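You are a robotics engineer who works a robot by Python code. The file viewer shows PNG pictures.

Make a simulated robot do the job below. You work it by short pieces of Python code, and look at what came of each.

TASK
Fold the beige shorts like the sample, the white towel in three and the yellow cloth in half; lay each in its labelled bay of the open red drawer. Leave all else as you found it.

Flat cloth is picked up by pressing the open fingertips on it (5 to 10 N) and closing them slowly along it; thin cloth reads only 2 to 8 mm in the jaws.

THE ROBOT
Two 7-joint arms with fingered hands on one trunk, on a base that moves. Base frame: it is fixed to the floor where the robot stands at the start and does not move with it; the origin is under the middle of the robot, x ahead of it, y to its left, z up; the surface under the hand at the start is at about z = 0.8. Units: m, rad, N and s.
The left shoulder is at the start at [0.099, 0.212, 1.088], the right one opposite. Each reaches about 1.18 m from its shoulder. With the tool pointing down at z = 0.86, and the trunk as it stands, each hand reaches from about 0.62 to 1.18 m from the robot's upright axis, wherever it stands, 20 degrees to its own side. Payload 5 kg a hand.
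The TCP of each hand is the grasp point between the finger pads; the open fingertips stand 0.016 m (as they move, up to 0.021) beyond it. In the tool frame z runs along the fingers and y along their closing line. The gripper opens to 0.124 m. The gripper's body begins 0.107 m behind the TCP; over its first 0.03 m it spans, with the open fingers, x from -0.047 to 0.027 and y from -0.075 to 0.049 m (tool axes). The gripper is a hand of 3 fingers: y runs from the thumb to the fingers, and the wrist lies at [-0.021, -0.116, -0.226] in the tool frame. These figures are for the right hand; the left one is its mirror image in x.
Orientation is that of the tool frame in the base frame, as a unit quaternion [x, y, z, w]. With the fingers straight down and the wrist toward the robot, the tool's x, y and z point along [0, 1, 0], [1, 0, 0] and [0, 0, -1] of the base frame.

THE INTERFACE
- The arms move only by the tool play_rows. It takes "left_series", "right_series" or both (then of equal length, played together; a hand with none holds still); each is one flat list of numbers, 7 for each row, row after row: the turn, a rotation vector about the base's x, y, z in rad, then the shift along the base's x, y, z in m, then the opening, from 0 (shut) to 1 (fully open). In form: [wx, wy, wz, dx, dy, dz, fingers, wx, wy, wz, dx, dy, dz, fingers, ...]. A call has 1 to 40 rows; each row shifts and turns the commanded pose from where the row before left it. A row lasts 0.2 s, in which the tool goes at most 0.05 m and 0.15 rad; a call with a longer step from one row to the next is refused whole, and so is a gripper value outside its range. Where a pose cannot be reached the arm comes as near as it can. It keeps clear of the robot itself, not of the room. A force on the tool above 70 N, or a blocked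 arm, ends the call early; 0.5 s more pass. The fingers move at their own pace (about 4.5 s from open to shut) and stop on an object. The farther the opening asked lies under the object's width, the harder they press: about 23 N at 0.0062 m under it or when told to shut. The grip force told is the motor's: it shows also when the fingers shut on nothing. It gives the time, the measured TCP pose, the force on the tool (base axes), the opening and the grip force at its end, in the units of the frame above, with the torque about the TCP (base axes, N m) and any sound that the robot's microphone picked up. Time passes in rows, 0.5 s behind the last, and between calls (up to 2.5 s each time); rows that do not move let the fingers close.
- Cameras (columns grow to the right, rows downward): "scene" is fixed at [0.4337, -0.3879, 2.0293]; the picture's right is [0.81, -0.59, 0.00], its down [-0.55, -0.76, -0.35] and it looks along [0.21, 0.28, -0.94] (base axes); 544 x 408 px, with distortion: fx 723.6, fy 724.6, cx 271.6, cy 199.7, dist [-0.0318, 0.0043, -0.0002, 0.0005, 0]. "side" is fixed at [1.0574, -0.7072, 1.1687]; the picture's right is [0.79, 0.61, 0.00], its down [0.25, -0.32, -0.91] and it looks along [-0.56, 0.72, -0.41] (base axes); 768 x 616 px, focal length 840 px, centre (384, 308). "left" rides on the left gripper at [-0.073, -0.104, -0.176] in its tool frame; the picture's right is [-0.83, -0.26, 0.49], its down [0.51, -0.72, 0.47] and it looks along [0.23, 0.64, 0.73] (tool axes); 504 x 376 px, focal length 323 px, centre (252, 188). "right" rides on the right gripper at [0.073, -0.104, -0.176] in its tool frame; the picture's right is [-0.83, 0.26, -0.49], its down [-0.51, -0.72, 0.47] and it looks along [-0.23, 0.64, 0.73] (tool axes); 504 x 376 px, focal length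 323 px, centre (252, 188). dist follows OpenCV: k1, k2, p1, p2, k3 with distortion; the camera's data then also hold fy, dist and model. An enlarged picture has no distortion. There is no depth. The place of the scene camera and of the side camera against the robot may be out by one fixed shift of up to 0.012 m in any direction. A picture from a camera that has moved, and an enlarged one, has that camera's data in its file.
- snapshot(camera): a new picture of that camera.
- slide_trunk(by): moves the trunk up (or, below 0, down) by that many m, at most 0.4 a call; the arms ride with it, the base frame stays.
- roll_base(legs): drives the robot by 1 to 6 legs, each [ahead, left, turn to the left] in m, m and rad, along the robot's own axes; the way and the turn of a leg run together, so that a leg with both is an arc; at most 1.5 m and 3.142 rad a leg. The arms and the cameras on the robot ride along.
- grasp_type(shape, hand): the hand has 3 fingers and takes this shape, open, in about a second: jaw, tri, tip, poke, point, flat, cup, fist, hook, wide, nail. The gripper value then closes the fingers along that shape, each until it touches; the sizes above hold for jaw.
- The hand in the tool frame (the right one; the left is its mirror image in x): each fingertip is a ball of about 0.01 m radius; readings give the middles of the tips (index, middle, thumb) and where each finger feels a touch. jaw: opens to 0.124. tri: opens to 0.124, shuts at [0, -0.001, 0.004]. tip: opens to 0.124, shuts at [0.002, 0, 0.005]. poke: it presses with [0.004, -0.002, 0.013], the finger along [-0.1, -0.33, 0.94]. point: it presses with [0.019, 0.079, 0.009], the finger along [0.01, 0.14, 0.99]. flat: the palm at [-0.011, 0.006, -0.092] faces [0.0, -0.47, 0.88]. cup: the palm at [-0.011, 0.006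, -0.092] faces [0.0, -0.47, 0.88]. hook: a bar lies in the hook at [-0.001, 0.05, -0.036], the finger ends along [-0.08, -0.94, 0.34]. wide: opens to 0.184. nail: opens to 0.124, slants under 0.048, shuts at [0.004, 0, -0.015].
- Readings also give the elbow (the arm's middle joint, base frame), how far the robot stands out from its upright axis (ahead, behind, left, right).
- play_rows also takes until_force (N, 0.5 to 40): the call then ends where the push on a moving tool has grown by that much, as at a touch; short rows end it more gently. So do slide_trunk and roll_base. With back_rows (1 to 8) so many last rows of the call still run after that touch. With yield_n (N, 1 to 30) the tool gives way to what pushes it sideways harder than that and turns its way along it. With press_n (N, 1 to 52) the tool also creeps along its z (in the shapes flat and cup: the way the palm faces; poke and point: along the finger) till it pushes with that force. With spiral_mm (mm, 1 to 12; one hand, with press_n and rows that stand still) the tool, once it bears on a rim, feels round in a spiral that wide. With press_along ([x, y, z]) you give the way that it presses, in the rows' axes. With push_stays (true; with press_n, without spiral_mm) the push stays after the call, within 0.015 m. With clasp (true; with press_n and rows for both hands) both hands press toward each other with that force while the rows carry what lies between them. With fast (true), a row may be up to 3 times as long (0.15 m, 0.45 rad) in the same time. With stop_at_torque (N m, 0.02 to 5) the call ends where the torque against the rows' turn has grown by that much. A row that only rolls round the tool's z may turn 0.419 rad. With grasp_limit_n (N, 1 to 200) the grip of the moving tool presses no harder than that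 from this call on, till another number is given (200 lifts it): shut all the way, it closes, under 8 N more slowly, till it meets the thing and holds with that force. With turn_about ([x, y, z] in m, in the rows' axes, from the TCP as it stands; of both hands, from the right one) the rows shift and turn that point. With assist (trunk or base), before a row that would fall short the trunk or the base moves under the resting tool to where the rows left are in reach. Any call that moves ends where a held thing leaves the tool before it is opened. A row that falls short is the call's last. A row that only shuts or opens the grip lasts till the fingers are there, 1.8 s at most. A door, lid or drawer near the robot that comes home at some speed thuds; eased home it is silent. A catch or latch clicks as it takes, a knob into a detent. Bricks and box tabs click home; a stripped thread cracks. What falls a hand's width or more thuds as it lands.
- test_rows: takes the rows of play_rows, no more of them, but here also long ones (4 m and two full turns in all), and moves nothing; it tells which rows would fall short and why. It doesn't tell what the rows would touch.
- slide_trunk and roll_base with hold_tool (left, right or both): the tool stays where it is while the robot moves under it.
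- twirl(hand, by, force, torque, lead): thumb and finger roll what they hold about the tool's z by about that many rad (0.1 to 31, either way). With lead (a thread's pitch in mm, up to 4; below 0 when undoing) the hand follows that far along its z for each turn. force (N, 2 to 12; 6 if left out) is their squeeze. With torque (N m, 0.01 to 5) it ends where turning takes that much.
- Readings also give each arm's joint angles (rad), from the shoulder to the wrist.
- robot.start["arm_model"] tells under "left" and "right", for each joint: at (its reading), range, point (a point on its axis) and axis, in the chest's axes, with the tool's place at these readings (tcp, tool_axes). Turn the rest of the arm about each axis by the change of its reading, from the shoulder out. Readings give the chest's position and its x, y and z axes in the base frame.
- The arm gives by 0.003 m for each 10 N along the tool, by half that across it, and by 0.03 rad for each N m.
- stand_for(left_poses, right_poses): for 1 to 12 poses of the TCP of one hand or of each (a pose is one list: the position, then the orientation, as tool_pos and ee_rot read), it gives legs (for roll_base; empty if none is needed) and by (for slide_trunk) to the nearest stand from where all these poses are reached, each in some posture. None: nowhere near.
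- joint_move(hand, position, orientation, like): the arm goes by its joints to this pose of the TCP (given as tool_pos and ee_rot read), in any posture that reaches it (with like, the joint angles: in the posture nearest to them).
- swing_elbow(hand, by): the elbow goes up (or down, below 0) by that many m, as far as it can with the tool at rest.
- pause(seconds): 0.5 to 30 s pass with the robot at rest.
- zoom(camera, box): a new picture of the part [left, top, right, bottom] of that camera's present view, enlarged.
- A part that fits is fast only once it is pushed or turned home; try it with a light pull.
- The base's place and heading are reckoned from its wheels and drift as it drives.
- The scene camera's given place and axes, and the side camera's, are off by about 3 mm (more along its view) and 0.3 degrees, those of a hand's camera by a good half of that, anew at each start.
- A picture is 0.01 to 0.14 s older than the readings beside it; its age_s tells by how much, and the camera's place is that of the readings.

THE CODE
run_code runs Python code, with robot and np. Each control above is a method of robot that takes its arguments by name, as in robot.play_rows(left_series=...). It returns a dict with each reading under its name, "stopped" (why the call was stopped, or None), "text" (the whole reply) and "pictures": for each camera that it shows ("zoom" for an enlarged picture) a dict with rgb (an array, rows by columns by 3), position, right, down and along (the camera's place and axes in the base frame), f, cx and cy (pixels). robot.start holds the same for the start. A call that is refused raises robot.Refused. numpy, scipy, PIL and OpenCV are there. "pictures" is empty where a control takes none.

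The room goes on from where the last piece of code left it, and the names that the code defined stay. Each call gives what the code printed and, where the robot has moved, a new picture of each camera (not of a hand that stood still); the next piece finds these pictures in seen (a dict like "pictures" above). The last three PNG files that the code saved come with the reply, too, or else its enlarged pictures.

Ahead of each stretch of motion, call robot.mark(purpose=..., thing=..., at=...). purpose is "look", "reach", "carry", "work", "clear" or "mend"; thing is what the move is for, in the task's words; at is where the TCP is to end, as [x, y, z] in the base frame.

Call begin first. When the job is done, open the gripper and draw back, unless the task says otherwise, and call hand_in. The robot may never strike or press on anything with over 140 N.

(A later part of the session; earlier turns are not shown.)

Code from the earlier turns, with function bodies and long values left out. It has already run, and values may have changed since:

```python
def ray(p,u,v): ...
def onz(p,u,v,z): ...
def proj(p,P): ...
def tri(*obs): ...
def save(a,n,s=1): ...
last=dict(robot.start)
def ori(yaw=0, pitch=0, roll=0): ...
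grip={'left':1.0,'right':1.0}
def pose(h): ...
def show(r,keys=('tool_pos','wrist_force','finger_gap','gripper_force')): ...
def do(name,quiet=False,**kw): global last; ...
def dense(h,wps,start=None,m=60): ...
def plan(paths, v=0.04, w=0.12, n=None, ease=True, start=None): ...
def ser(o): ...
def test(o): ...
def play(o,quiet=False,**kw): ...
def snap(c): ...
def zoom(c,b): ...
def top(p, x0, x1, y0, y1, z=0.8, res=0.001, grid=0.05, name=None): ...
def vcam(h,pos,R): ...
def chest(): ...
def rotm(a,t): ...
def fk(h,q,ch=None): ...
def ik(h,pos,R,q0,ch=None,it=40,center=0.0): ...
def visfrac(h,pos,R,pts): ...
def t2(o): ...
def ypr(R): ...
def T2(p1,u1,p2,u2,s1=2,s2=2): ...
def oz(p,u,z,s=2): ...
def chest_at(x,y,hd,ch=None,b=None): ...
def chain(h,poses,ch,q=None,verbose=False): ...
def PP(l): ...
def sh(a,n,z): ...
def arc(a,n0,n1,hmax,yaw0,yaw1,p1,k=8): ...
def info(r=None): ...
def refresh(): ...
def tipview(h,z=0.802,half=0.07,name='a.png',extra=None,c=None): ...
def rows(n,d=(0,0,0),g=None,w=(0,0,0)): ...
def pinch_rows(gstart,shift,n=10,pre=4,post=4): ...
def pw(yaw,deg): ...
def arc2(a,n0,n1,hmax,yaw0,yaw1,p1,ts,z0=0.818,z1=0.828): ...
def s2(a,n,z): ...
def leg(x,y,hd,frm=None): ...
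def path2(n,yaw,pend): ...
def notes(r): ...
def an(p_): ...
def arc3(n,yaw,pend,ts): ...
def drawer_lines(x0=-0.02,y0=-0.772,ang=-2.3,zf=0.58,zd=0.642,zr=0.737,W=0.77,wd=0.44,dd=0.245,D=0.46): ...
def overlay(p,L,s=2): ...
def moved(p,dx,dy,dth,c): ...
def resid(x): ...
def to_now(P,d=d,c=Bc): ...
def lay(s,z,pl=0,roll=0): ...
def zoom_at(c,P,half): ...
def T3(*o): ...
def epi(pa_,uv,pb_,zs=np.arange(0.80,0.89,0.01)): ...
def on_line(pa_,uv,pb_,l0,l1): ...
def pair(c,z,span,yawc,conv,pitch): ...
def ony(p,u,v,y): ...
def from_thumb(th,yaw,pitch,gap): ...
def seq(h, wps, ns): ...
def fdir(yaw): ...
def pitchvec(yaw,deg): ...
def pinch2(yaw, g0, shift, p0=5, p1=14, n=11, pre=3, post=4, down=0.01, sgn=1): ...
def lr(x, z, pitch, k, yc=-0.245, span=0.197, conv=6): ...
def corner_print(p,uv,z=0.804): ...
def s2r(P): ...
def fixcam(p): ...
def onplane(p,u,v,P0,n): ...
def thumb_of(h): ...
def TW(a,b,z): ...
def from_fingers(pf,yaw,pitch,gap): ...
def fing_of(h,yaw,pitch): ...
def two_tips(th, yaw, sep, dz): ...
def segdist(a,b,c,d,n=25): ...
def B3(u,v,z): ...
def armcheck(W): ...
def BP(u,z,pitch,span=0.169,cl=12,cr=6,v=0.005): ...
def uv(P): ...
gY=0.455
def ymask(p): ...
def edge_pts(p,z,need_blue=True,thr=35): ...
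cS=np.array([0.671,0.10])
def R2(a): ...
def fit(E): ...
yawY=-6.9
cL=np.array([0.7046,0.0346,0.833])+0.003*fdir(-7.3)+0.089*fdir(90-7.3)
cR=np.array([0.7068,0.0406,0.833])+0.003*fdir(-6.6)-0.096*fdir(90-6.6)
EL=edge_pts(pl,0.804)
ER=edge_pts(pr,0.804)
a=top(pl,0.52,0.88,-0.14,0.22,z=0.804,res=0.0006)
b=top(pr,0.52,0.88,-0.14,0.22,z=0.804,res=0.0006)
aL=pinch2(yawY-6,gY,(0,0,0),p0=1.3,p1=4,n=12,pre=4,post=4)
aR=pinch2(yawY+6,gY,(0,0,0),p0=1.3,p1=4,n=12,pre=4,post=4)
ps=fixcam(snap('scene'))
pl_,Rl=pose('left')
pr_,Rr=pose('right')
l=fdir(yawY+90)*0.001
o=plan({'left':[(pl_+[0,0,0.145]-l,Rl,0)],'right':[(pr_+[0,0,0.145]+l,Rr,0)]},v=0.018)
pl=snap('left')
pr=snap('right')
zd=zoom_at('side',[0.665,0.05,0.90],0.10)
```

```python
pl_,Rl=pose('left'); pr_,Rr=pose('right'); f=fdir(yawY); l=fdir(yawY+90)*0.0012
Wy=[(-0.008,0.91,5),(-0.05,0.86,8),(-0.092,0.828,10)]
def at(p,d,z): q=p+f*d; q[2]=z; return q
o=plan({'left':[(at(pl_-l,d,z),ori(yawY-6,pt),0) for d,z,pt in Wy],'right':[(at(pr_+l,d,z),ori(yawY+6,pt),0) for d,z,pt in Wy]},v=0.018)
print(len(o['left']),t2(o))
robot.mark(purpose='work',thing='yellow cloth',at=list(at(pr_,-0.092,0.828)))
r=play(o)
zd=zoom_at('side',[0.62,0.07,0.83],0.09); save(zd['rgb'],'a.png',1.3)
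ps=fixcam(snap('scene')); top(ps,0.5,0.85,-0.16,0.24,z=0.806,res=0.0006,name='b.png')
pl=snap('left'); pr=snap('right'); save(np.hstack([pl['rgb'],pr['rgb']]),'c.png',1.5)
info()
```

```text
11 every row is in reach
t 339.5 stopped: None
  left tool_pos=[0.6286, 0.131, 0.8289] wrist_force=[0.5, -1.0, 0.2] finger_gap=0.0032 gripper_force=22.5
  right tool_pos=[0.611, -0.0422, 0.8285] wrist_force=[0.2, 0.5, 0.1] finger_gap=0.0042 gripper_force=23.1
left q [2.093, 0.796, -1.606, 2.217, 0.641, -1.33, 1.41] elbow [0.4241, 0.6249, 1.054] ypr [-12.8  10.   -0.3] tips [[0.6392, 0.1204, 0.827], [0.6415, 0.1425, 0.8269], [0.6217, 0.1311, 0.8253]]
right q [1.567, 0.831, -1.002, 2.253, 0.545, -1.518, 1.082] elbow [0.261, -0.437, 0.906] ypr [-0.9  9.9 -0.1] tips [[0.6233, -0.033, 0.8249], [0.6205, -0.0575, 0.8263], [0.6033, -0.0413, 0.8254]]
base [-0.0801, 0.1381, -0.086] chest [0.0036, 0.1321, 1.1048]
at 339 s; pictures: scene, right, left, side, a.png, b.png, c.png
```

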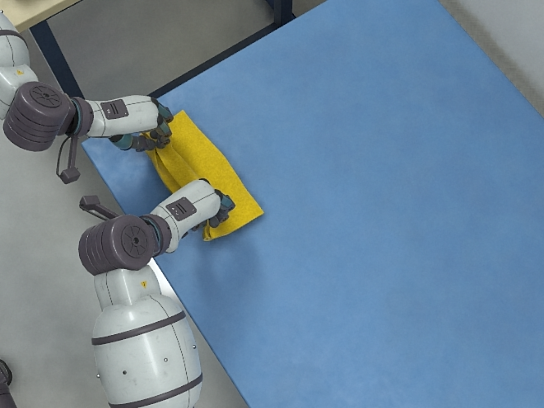

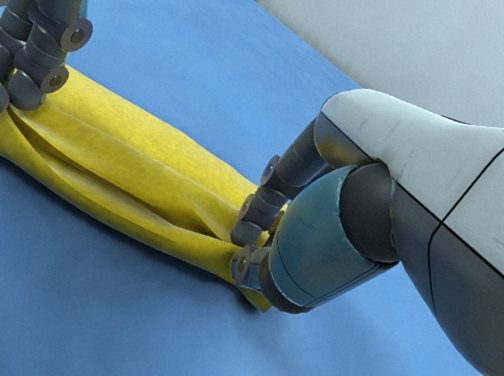

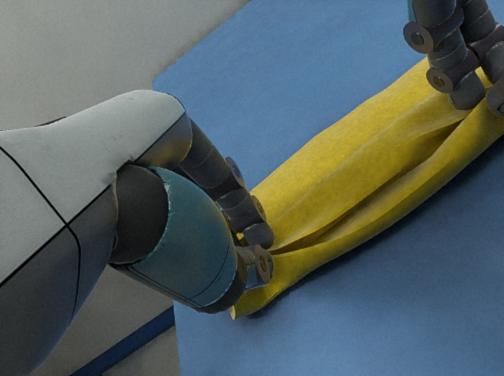

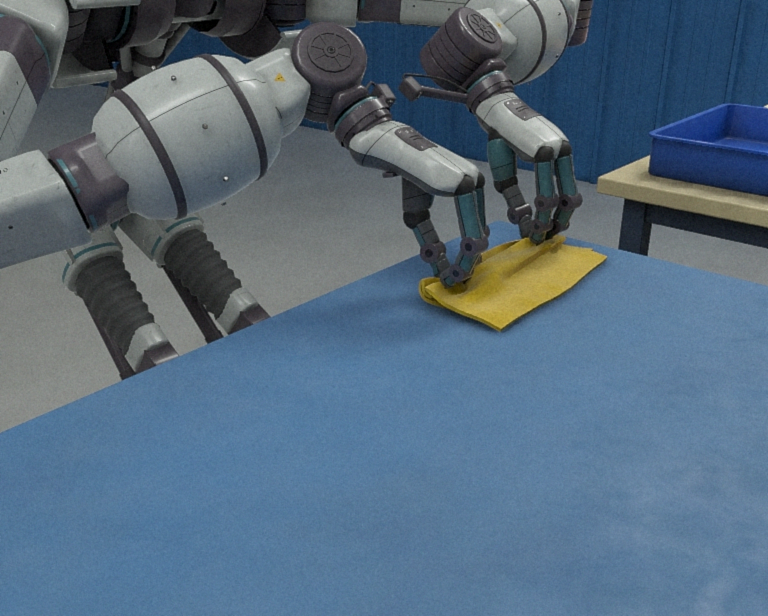

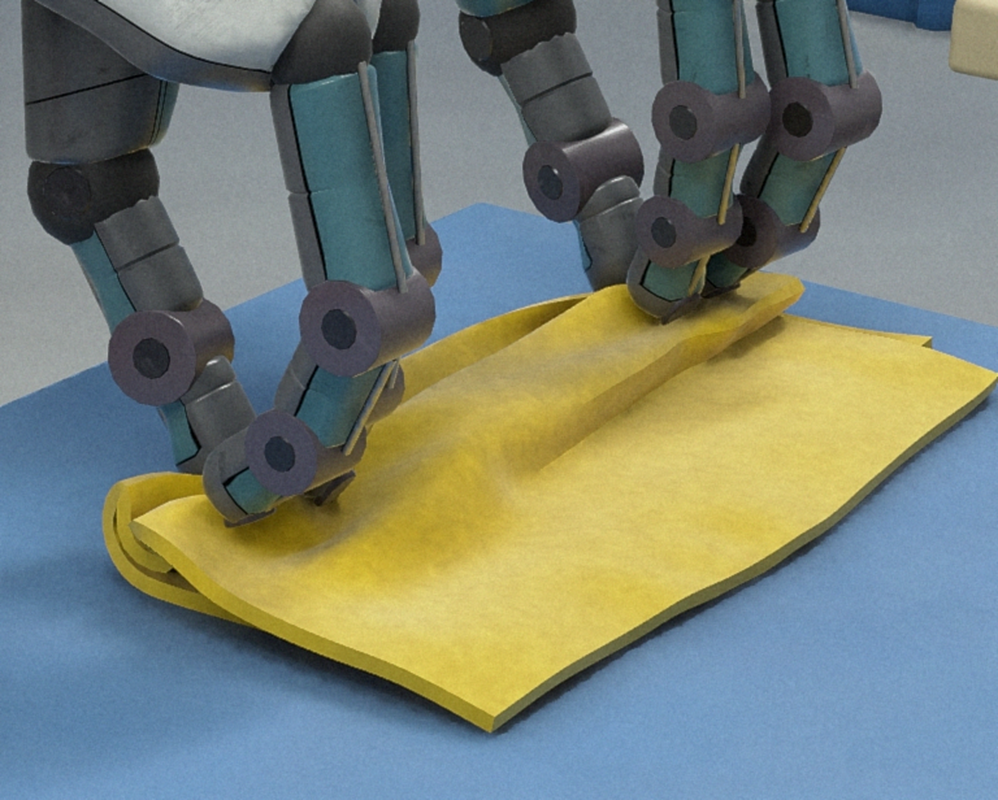

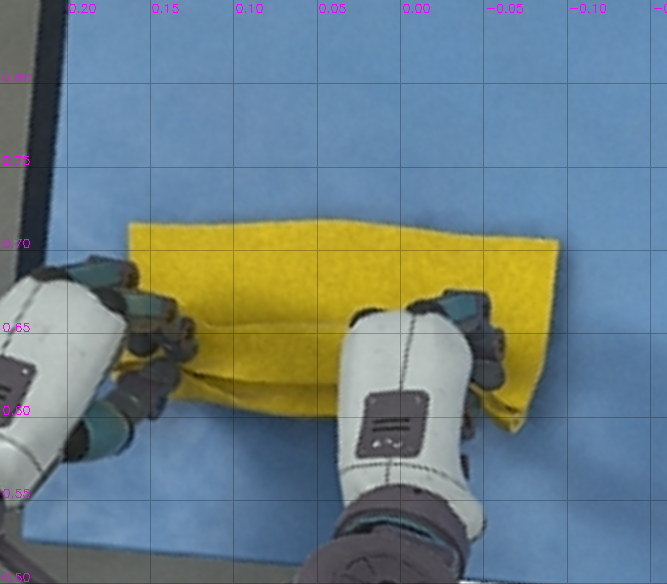

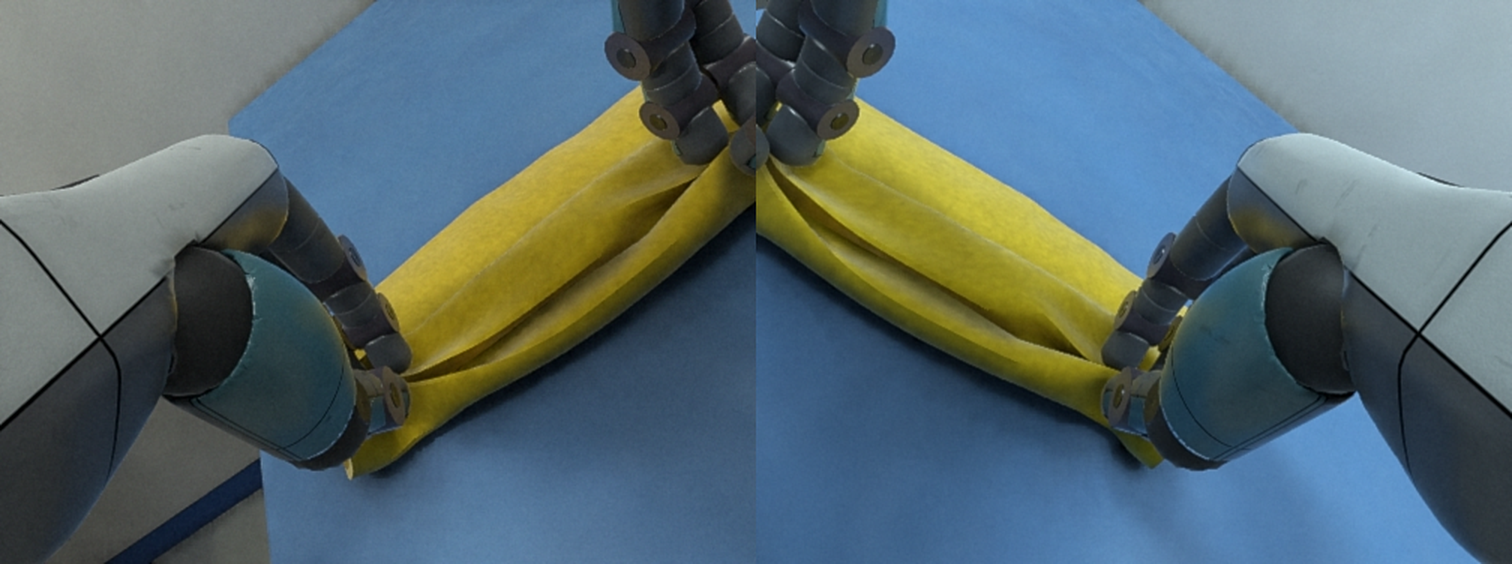

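```python
yl_,yr_=yawY-6,yawY+6
fL=fing_of('left',yl_,10)-fdir(yl_)*0.002; fR=fing_of('right',yr_,10)-fdir(yr_)*0.002
aL=seq('left',[from_fingers(fL+[0,0,0.003],yl_,5,0.018),from_fingers(fL+[0,0,0.014],yl_,4,0.050),from_fingers(fL+[0,0,0.016],yl_,4,0.050)],[3,6,2])
aR=seq('right',[from_fingers(fR+[0,0,0.003],yr_,5,0.018),from_fingers(fR+[0,0,0.014],yr_,4,0.050),from_fingers(fR+[0,0,0.016],yr_,4,0.050)],[3,6,2])
print(t2({'right':aR,'left':aL}))
robot.mark(purpose='clear',thing='yellow cloth',at=list(fR+[-0.034,0,0.018]))
r=play({'right':aR,'left':aL})
zd=zoom_at('side',[0.61,0.07,0.83],0.09); save(zd['rgb'],'a.png',1.3)
ps=fixcam(snap('scene')); top(ps,0.5,0.85,-0.16,0.24,z=0.808,res=0.0006,name='b.png')
pl=snap('left'); pr=snap('right'); save(np.hstack([pl['rgb'],pr['rgb']]),'c.png',1.5)
info()
```

```text
every row is in reach
t 342.2 stopped: None
  left tool_pos=[0.6058, 0.1369, 0.8438] wrist_force=[0.2, 0.0, 0.1] finger_gap=0.0492 gripper_force=0.0
  right tool_pos=[0.5872, -0.042, 0.8439] wrist_force=[0.3, 0.0, -0.2] finger_gap=0.0496 gripper_force=0.1
left q [2.126, 0.798, -1.574, 2.232, 0.792, -1.388, 1.37] elbow [0.4249, 0.625, 1.0678] ypr [-13.    4.4   0.4] tips [[0.6377, 0.121, 0.8413], [0.6445, 0.145, 0.8424], [0.572, 0.1449, 0.8381]]
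right q [1.599, 0.826, -0.965, 2.269, 0.684, -1.609, 1.077] elbow [0.268, -0.4368, 0.915] ypr [-1.   4.1  0.3] tips [[0.6218, -0.034, 0.842], [0.6214, -0.0585, 0.8414], [0.5518, -0.0418, 0.8376]]
base [-0.0801, 0.138, -0.086] chest [0.0037, 0.1321, 1.1047]
at 342 s; pictures: scene, right, left, side, a.png, b.png, c.png
```

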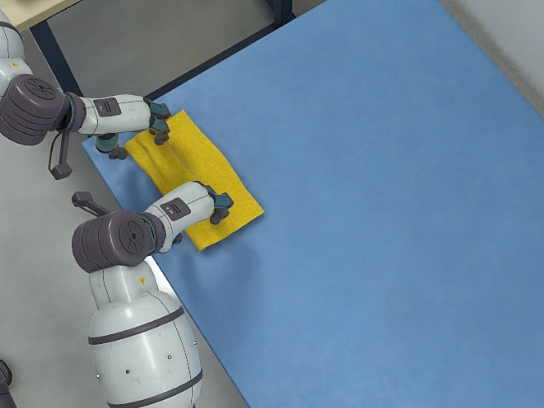

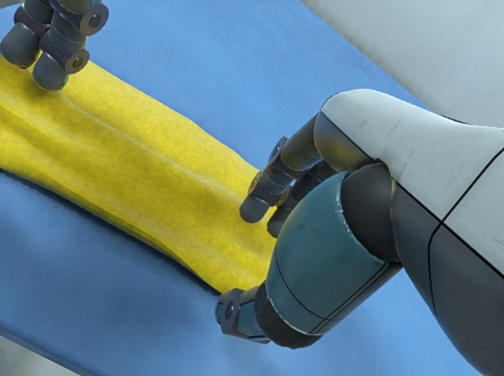

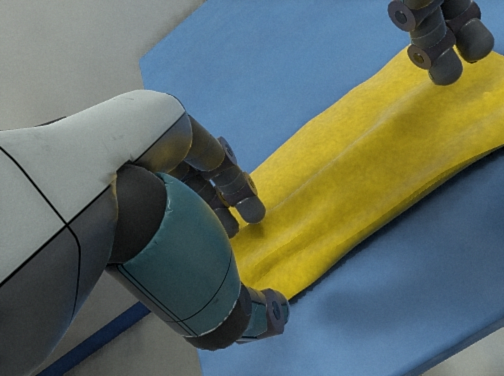

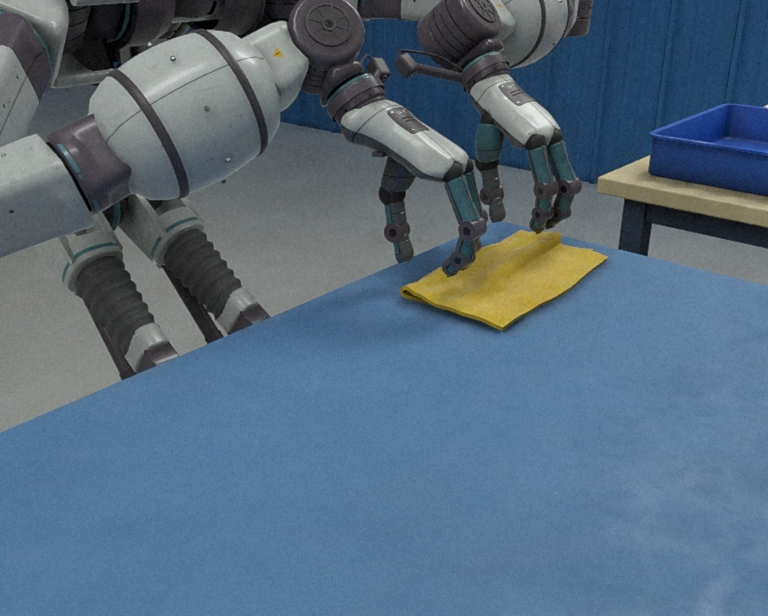

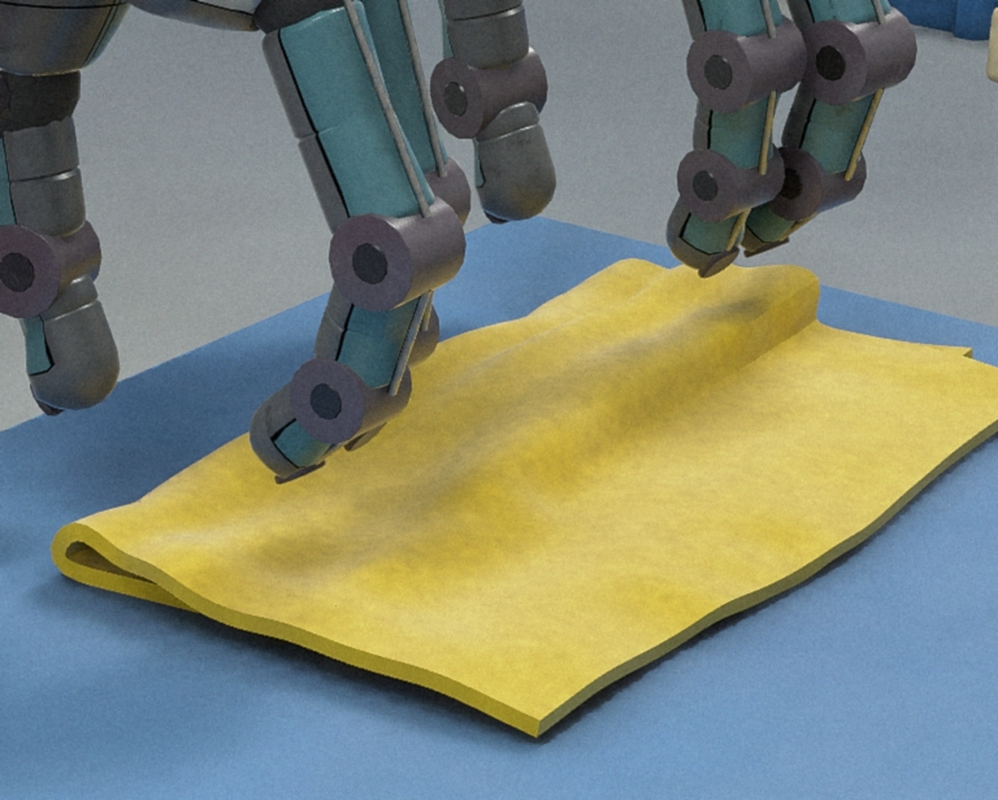

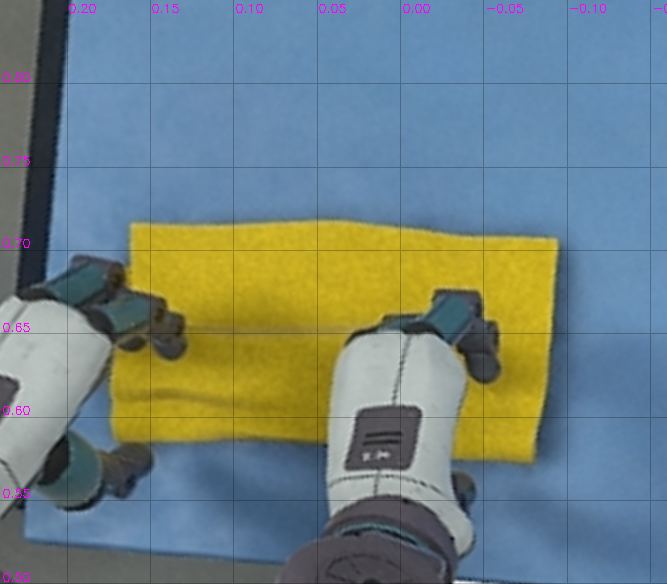

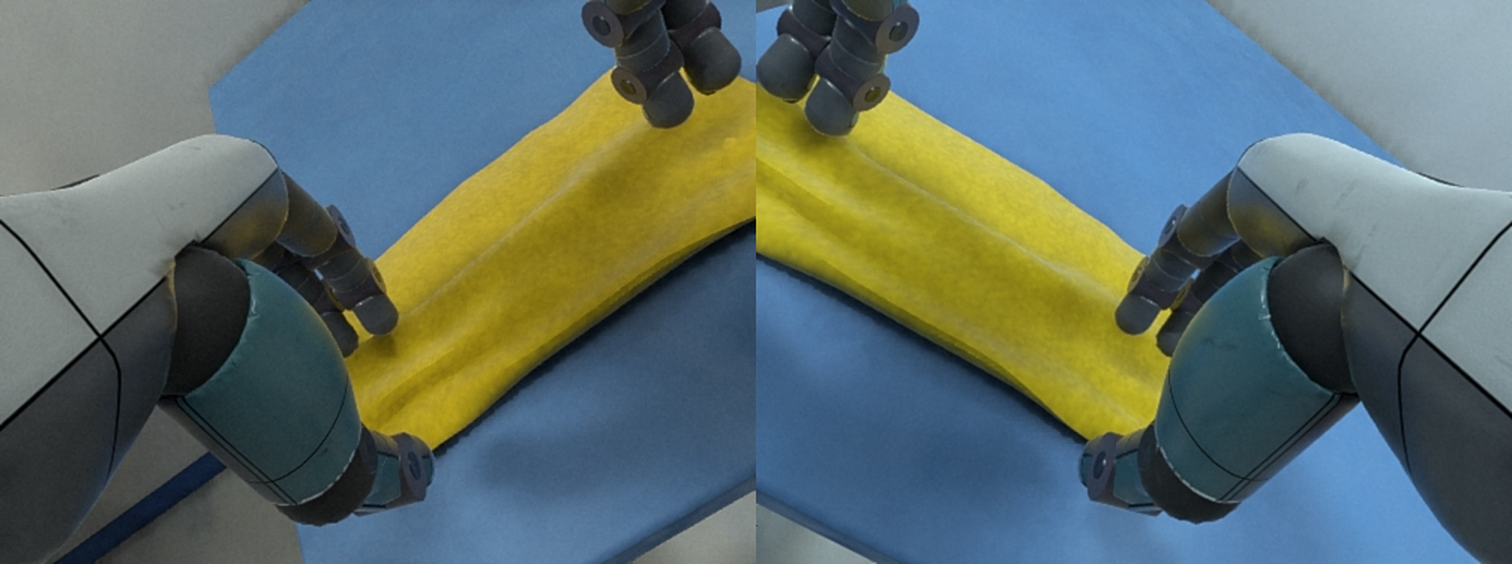

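```python
z1=fixcam(zoom('side',[530,215,630,290])); z2=fixcam(zoom('side',[390,265,520,345]))
save(z1['rgb'],'a.png',1.2); save(z2['rgb'],'b.png',1.2)
a=top(pl,0.54,0.76,-0.12,0.20,z=0.812,res=0.0005,grid=0.02); b=top(pr,0.54,0.76,-0.12,0.20,z=0.812,res=0.0005,grid=0.02); save(np.hstack([a,b]),'c.png',1.1)
```

```text
at 342 s; pictures: a.png, b.png, c.png
```

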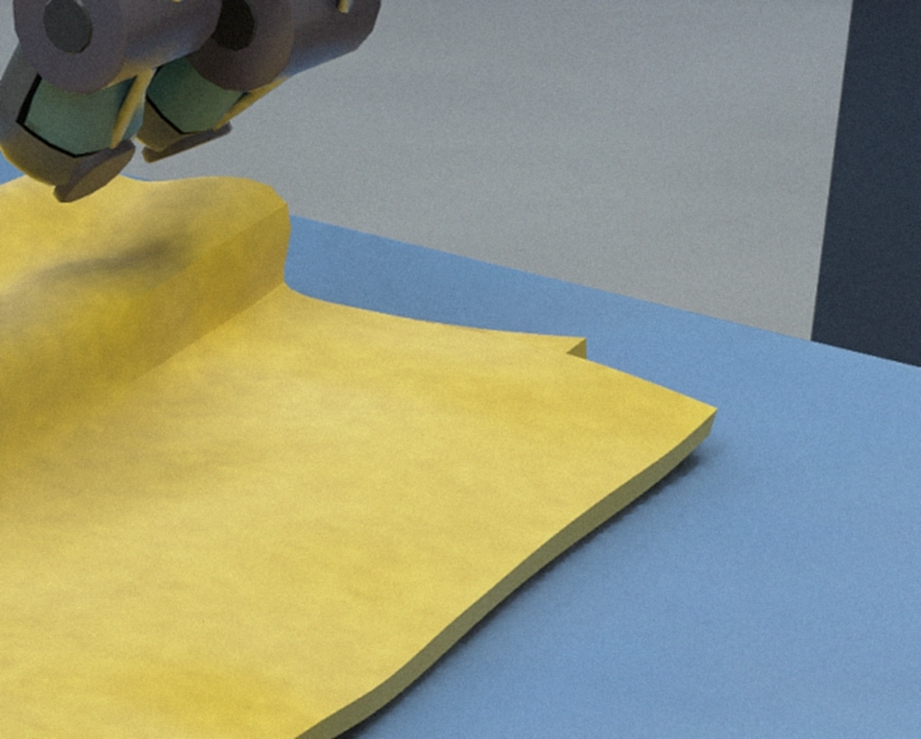

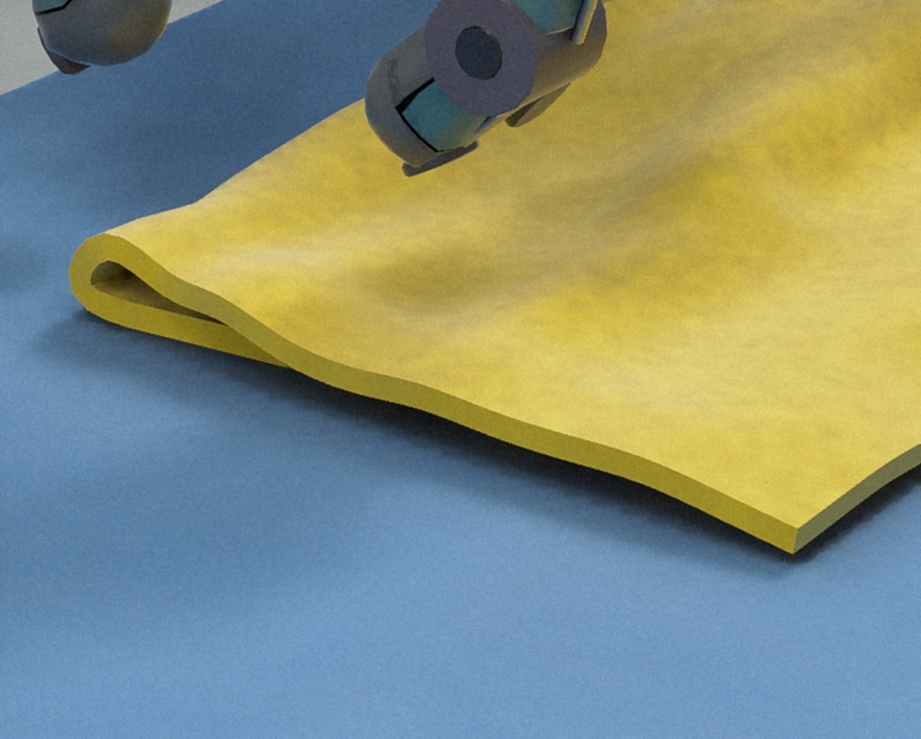

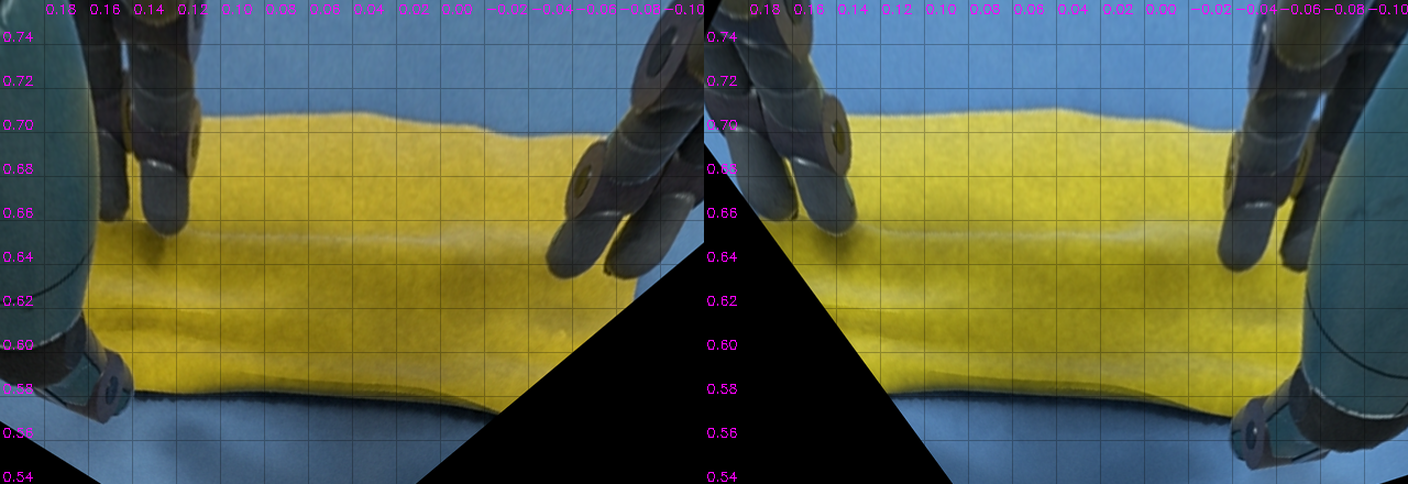

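```python
k=1.2
tl=onz(z1,717/k,408/k,0.806); bl=onz(z1,586/k,338/k,0.8055); print('top FL',tl.round(4),'bottom FL',bl.round(4),'overshoot',(tl-bl)@fdir(yawY),(tl-bl)@fdir(yawY+90))
tr=onz(z2,795/k,528/k,0.806); ap=onz(z2,69/k,275/k,0.810); print('top FR',tr.round(4),'apex R',ap.round(4),(tr-ap)@fdir(yawY))
n=np.cross(tr-ap,[0,0,1]); n/=np.linalg.norm(n)
P=[onplane(z2,u/k,v/k,tr,n) for u,v in [(80,272),(88,255),(110,247),(135,262),(170,287),(215,305),(280,350),(335,377),(410,395),(530,440),(660,475),(795,540)]]
print(np.round(P,3)); print('top length from apex',sum(np.linalg.norm(a-b) for a,b in zip(P[:-1],P[1:])))
nl=fdir(yawY+90)
print('hump left',[onplane(z1,u/k,v/k,tl,nl).round(3) for u,v in [(285,285),(288,205),(240,178),(160,182),(110,175)]])
```

```text
top FL [0.7215 0.1586 0.806 ] bottom FL [0.6963 0.1756 0.8055] overshoot 0.027058609660691877 -0.013838932067890114
top FR [ 0.7099 -0.0955  0.806 ] apex R [ 0.5794 -0.0863  0.81  ] 0.13065714629016717
[[ 0.582 -0.086  0.811]
 [ 0.583 -0.087  0.814]
 [ 0.587 -0.087  0.817]
 [ 0.592 -0.087  0.816]
 [ 0.599 -0.088  0.813]
 [ 0.607 -0.088  0.813]
 [ 0.62  -0.089  0.809]
 [ 0.63  -0.09   0.807]
 [ 0.643 -0.091  0.808]
 [ 0.665 -0.092  0.807]
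 [ 0.687 -0.094  0.808]
 [ 0.71  -0.096  0.804]]
top length from apex 0.13319308781759062
hump left [array([0.656, 0.167, 0.808]), array([0.655, 0.167, 0.819]), array([0.648, 0.168, 0.821]), array([0.635, 0.169, 0.818]), array([0.627, 0.17 , 0.817])]
at 342 s; pictures: none, as the robot has not moved
```

```python
gap=0.050; f=fdir(yawY)
F0=np.array([0.623,0.138,0.8205]); F1=F0-f*0.033
aL=seq('left',[from_fingers(F0+[0,0,0.011],yl_,2,gap),from_fingers(F0,yl_,2,gap),from_fingers(F1,yl_,2,gap),from_fingers(F1+[0,0,0.02],yl_,3,gap)],[2,2,6,2])
print(t2({'left':aL}))
robot.mark(purpose='work',thing='yellow cloth',at=list(from_fingers(F1,yl_,2,gap)[0]))
r=play({'left':aL})
zd=zoom_at('side',[0.61,0.09,0.82],0.10); save(zd['rgb'],'a.png',1.3)
ps=fixcam(snap('scene')); top(ps,0.5,0.85,-0.16,0.24,z=0.808,res=0.0006,name='b.png')
pl=snap('left'); pr=snap('right'); save(np.hstack([pl['rgb'],pr['rgb']]),'c.png',1.5)
info()
```

```text
every row is in reach
t 345.0 stopped: None
  left tool_pos=[0.5567, 0.1493, 0.8434] wrist_force=[0.5, -0.3, -0.1] finger_gap=0.0492 gripper_force=0.2
  right tool_pos=[0.5871, -0.042, 0.8446] wrist_force=[0.2, 0.1, -0.1] finger_gap=0.0498 gripper_force=0.1
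left q [2.135, 0.838, -1.58, 2.342, 0.819, -1.433, 1.424] elbow [0.4131, 0.6409, 1.0699] ypr [-12.9   2.7  -0.1] tips [[0.5885, 0.1342, 0.8401], [0.5954, 0.1575, 0.8408], [0.5227, 0.1573, 0.8387]]
right q [1.6, 0.824, -0.963, 2.269, 0.686, -1.611, 1.075] elbow [0.2689, -0.4372, 0.9151] ypr [-1.   4.1  0.3] tips [[0.6217, -0.034, 0.8427], [0.6213, -0.0585, 0.8421], [0.5517, -0.0418, 0.8383]]
base [-0.0801, 0.138, -0.086] chest [0.0041, 0.132, 1.1038]
at 345 s; pictures: scene, left, side, a.png, b.png, c.png
```

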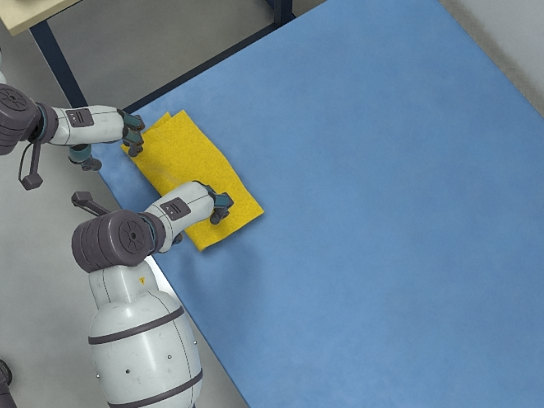

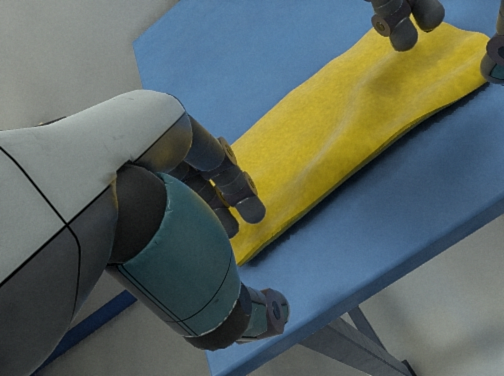

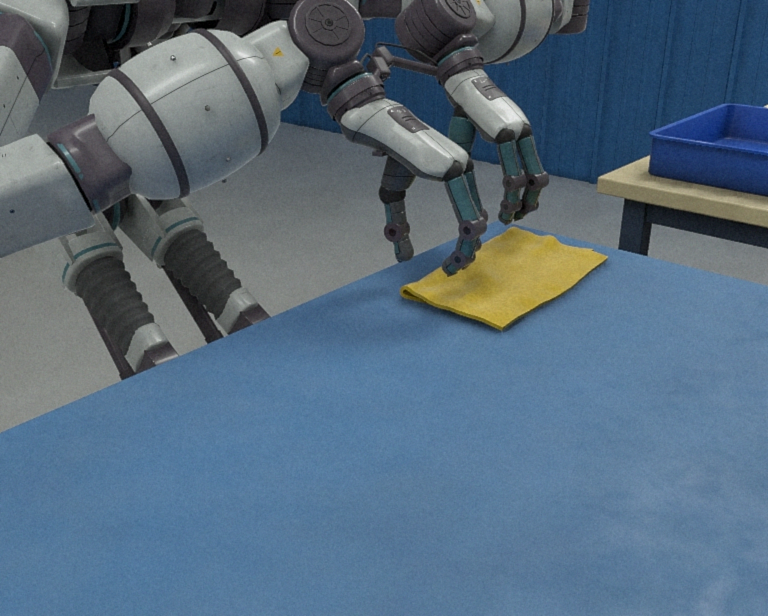

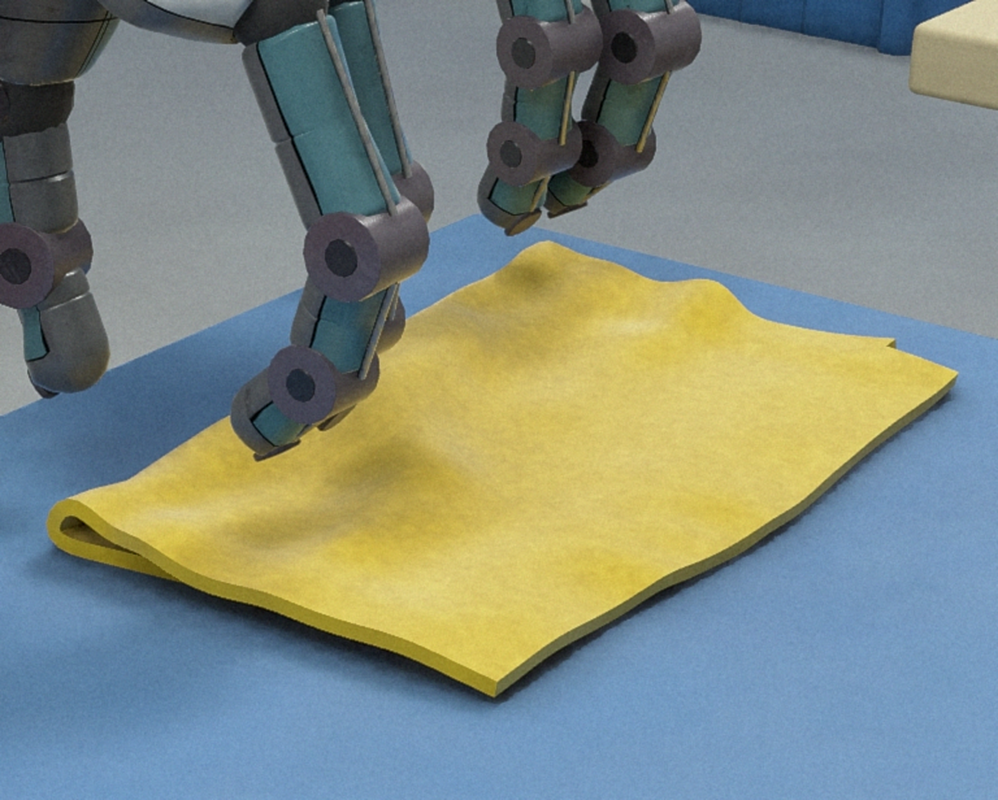

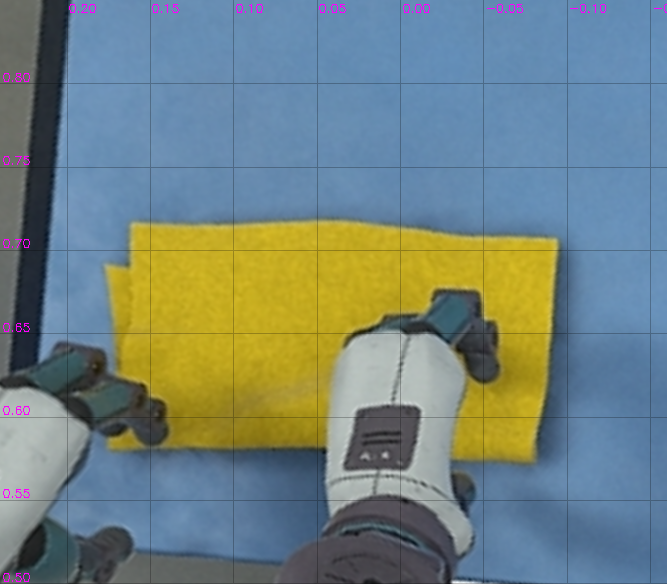

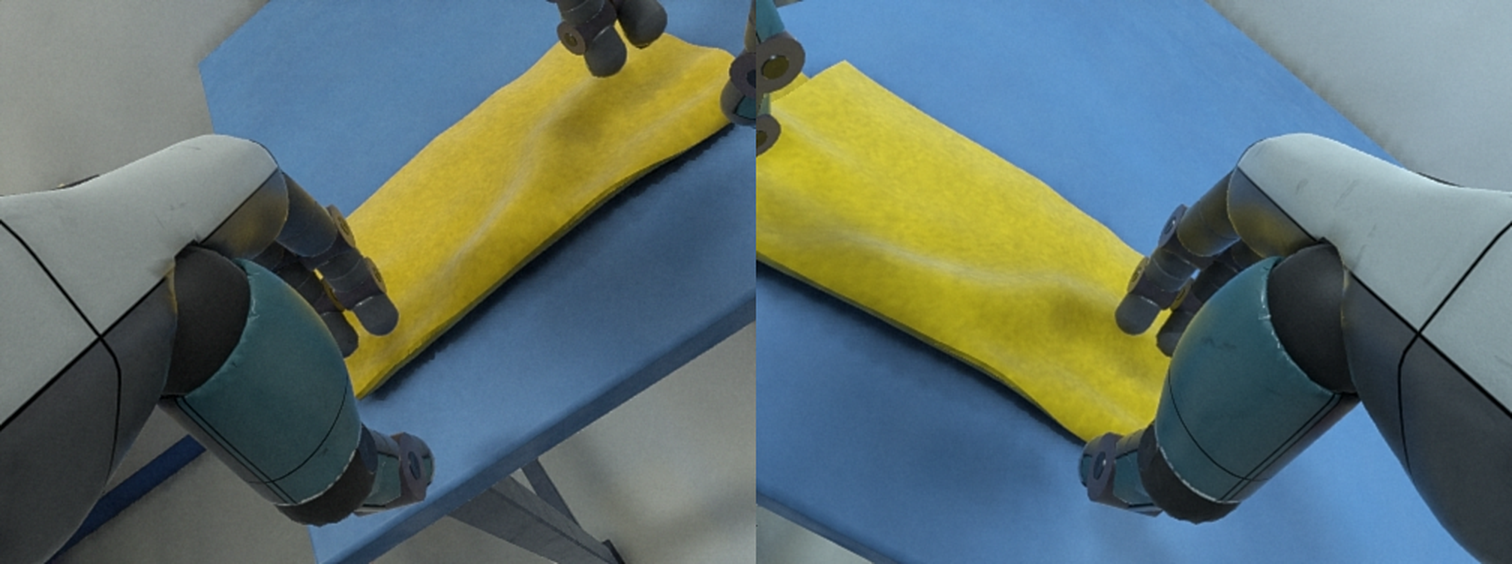

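```python
gap=0.098; ys=-4.0
F0=np.array([0.730,0.134,0.8112])
aL=seq('left',[from_fingers(F0+[-0.03,0,0.026],ys,-1,0.09),from_fingers(F0+[0,0,0.014],ys,-3,gap),from_fingers(F0,ys,-3,gap),from_fingers(F0,ys,-3,gap)],[7,3,3,1])
print(t2({'left':aL}))
robot.mark(purpose='work',thing='yellow cloth',at=list(from_fingers(F0,ys,-3,gap)[0]))
r=play({'left':aL})
info()
zd=zoom_at('side',[0.62,0.19,0.82],0.07); save(zd['rgb'],'a.png',1.3)
tipview('left',z=0.806,half=0.10,name='b.png',c=np.array([0.66,0.12]))
tipview('right',z=0.806,half=0.10,name='c.png',c=np.array([0.66,0.12]))
```

```text
every row is in reach
t 347.9 stopped: None
  left tool_pos=[0.6727, 0.1389, 0.8193] wrist_force=[0.7, -0.4, 0.4] finger_gap=0.0963 gripper_force=0.1
  right tool_pos=[0.5871, -0.0418, 0.8446] wrist_force=[0.1, 0.2, -0.1] finger_gap=0.0498 gripper_force=0.0
left q [2.119, 0.717, -1.571, 1.995, 0.916, -1.396, 1.358] elbow [0.446, 0.5939, 1.062] ypr [-4.  -2.8 -0.3] tips [[0.7298, 0.126, 0.8115], [0.7305, 0.1511, 0.811], [0.6129, 0.1428, 0.8194]]
right q [1.6, 0.824, -0.963, 2.269, 0.686, -1.611, 1.075] elbow [0.2689, -0.4372, 0.9151] ypr [-1.   4.1  0.3] tips [[0.6217, -0.0338, 0.8427], [0.6213, -0.0583, 0.8421], [0.5517, -0.0416, 0.8383]]
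base [-0.0801, 0.138, -0.086] chest [0.0041, 0.1322, 1.1038]
at 348 s; pictures: scene, left, side, a.png, b.png, c.png
```

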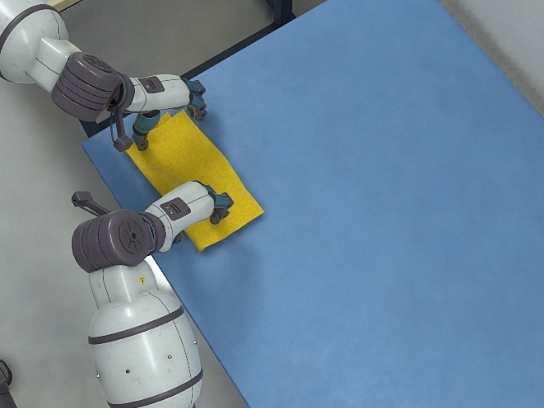

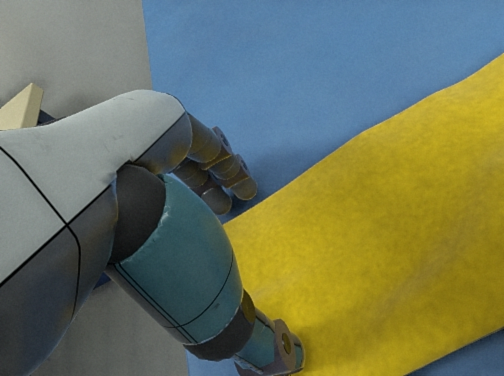

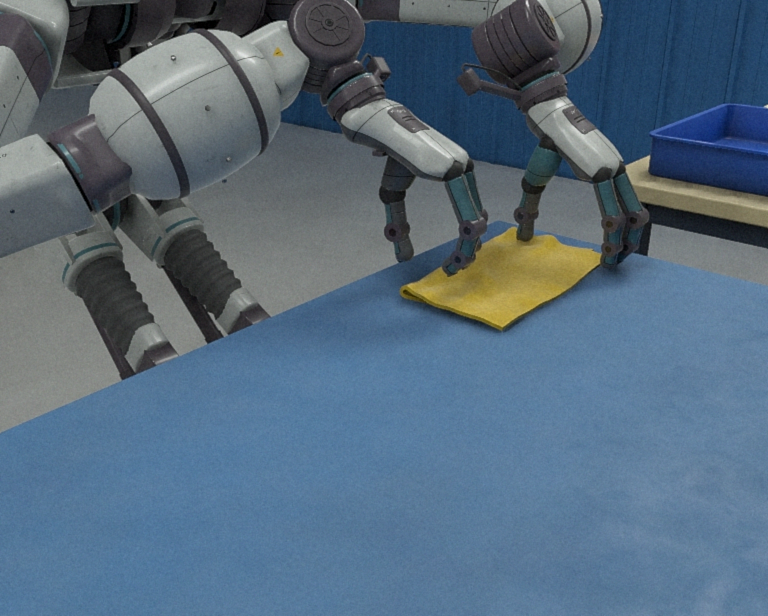

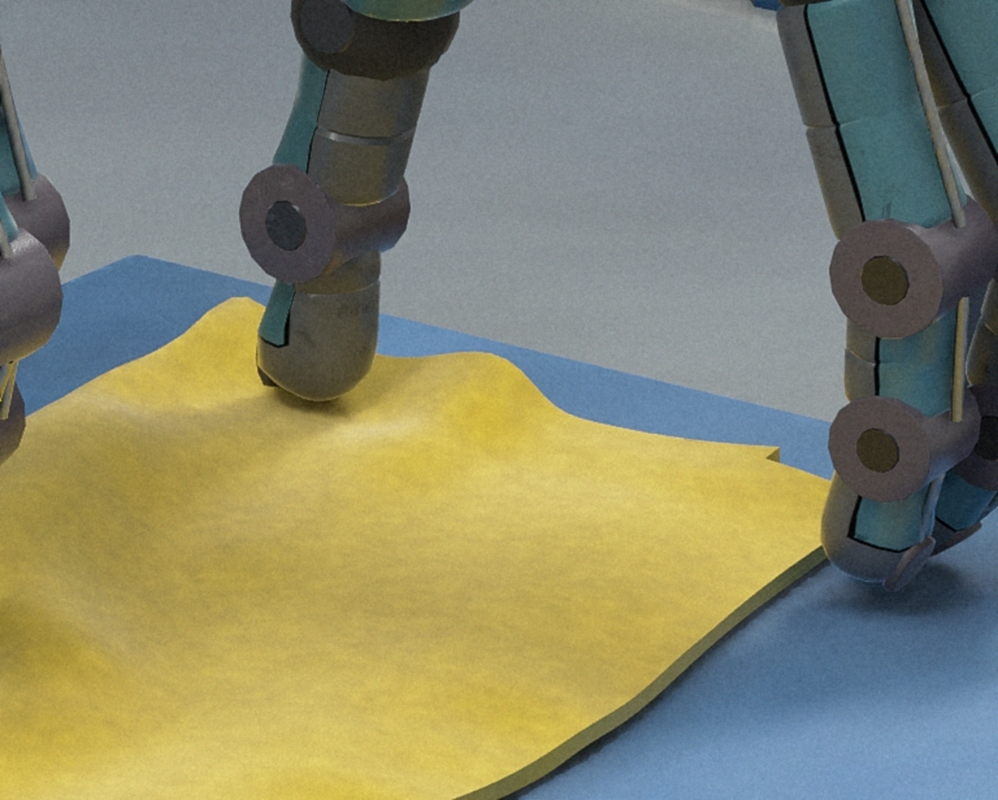

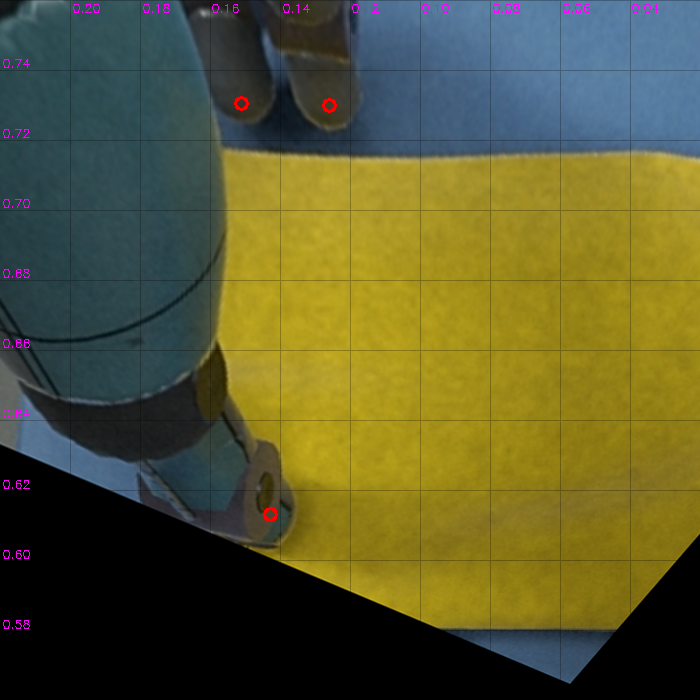

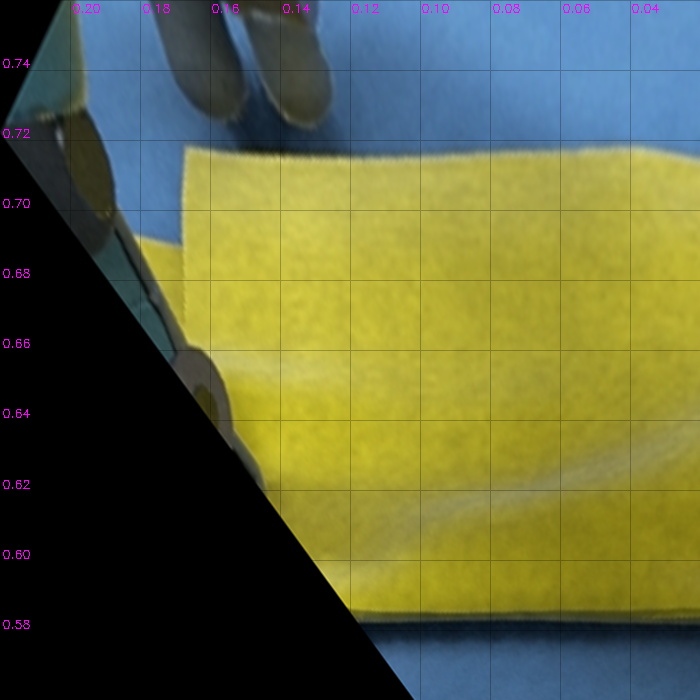

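```python
g=grip['left']
r=play({'left':rows(4,(0,0,-0.005),g,pitchvec(ys,-0.6))},until_force=1.5)
p_,R=pose('left'); print((p_+R.apply(last['left_fingertips'])).round(4))
aL=np.vstack([rows(1,(-0.005,0,0.0006),g),rows(7,(-0.028,0.012,0),g),rows(1,g=g)])
robot.mark(purpose='work',thing='yellow cloth',at=list(p_+[-0.033,0.012,0]))
r=play({'left':aL})
info()
zd=zoom_at('side',[0.61,0.14,0.82],0.10); save(zd['rgb'],'a.png',1.3)
ps=fixcam(snap('scene')); top(ps,0.5,0.85,-0.16,0.24,z=0.808,res=0.0006,name='b.png')
tipview('right',z=0.806,half=0.12,name='c.png',c=np.array([0.66,0.09]))
```

```text
t 349.2 stopped: stopped in row 4 (left hand): the force on the tool changed by as much as was asked; the commanded pose now lies on the row's line, as far along as the tool got
  left tool_pos=[0.6727, 0.1387, 0.8175] wrist_force=[0.3, -0.1, 0.9] finger_gap=0.0967 gripper_force=0.0
  right tool_pos=[0.587, -0.0418, 0.8447] wrist_force=[0.2, 0.3, -0.1] finger_gap=0.0498 gripper_force=0.0
[[0.7298 0.1258 0.8093]
 [0.7323 0.1504 0.8094]
 [0.6129 0.1427 0.8179]]
t 351.1 stopped: None
  left tool_pos=[0.6393, 0.1509, 0.8183] wrist_force=[0.8, -0.4, 0.2] finger_gap=0.0967 gripper_force=0.1
  right tool_pos=[0.5869, -0.0418, 0.8448] wrist_force=[0.1, 0.2, -0.1] finger_gap=0.0498 gripper_force=0.0
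left q [2.105, 0.757, -1.56, 2.086, 0.908, -1.435, 1.391] elbow [0.4351, 0.6101, 1.059] ypr [-4.  -3.2 -0. ] tips [[0.6964, 0.138, 0.8101], [0.6989, 0.1626, 0.8102], [0.5795, 0.1545, 0.8177]]
right q [1.6, 0.826, -0.963, 2.269, 0.686, -1.611, 1.075] elbow [0.2689, -0.4372, 0.9151] ypr [-1.   4.1  0.3] tips [[0.6215, -0.0338, 0.8429], [0.6211, -0.0583, 0.8423], [0.5515, -0.0416, 0.8385]]
base [-0.0801, 0.138, -0.086] chest [0.0039, 0.1323, 1.1039]
at 351 s; pictures: scene, left, side, a.png, b.png, c.png
```

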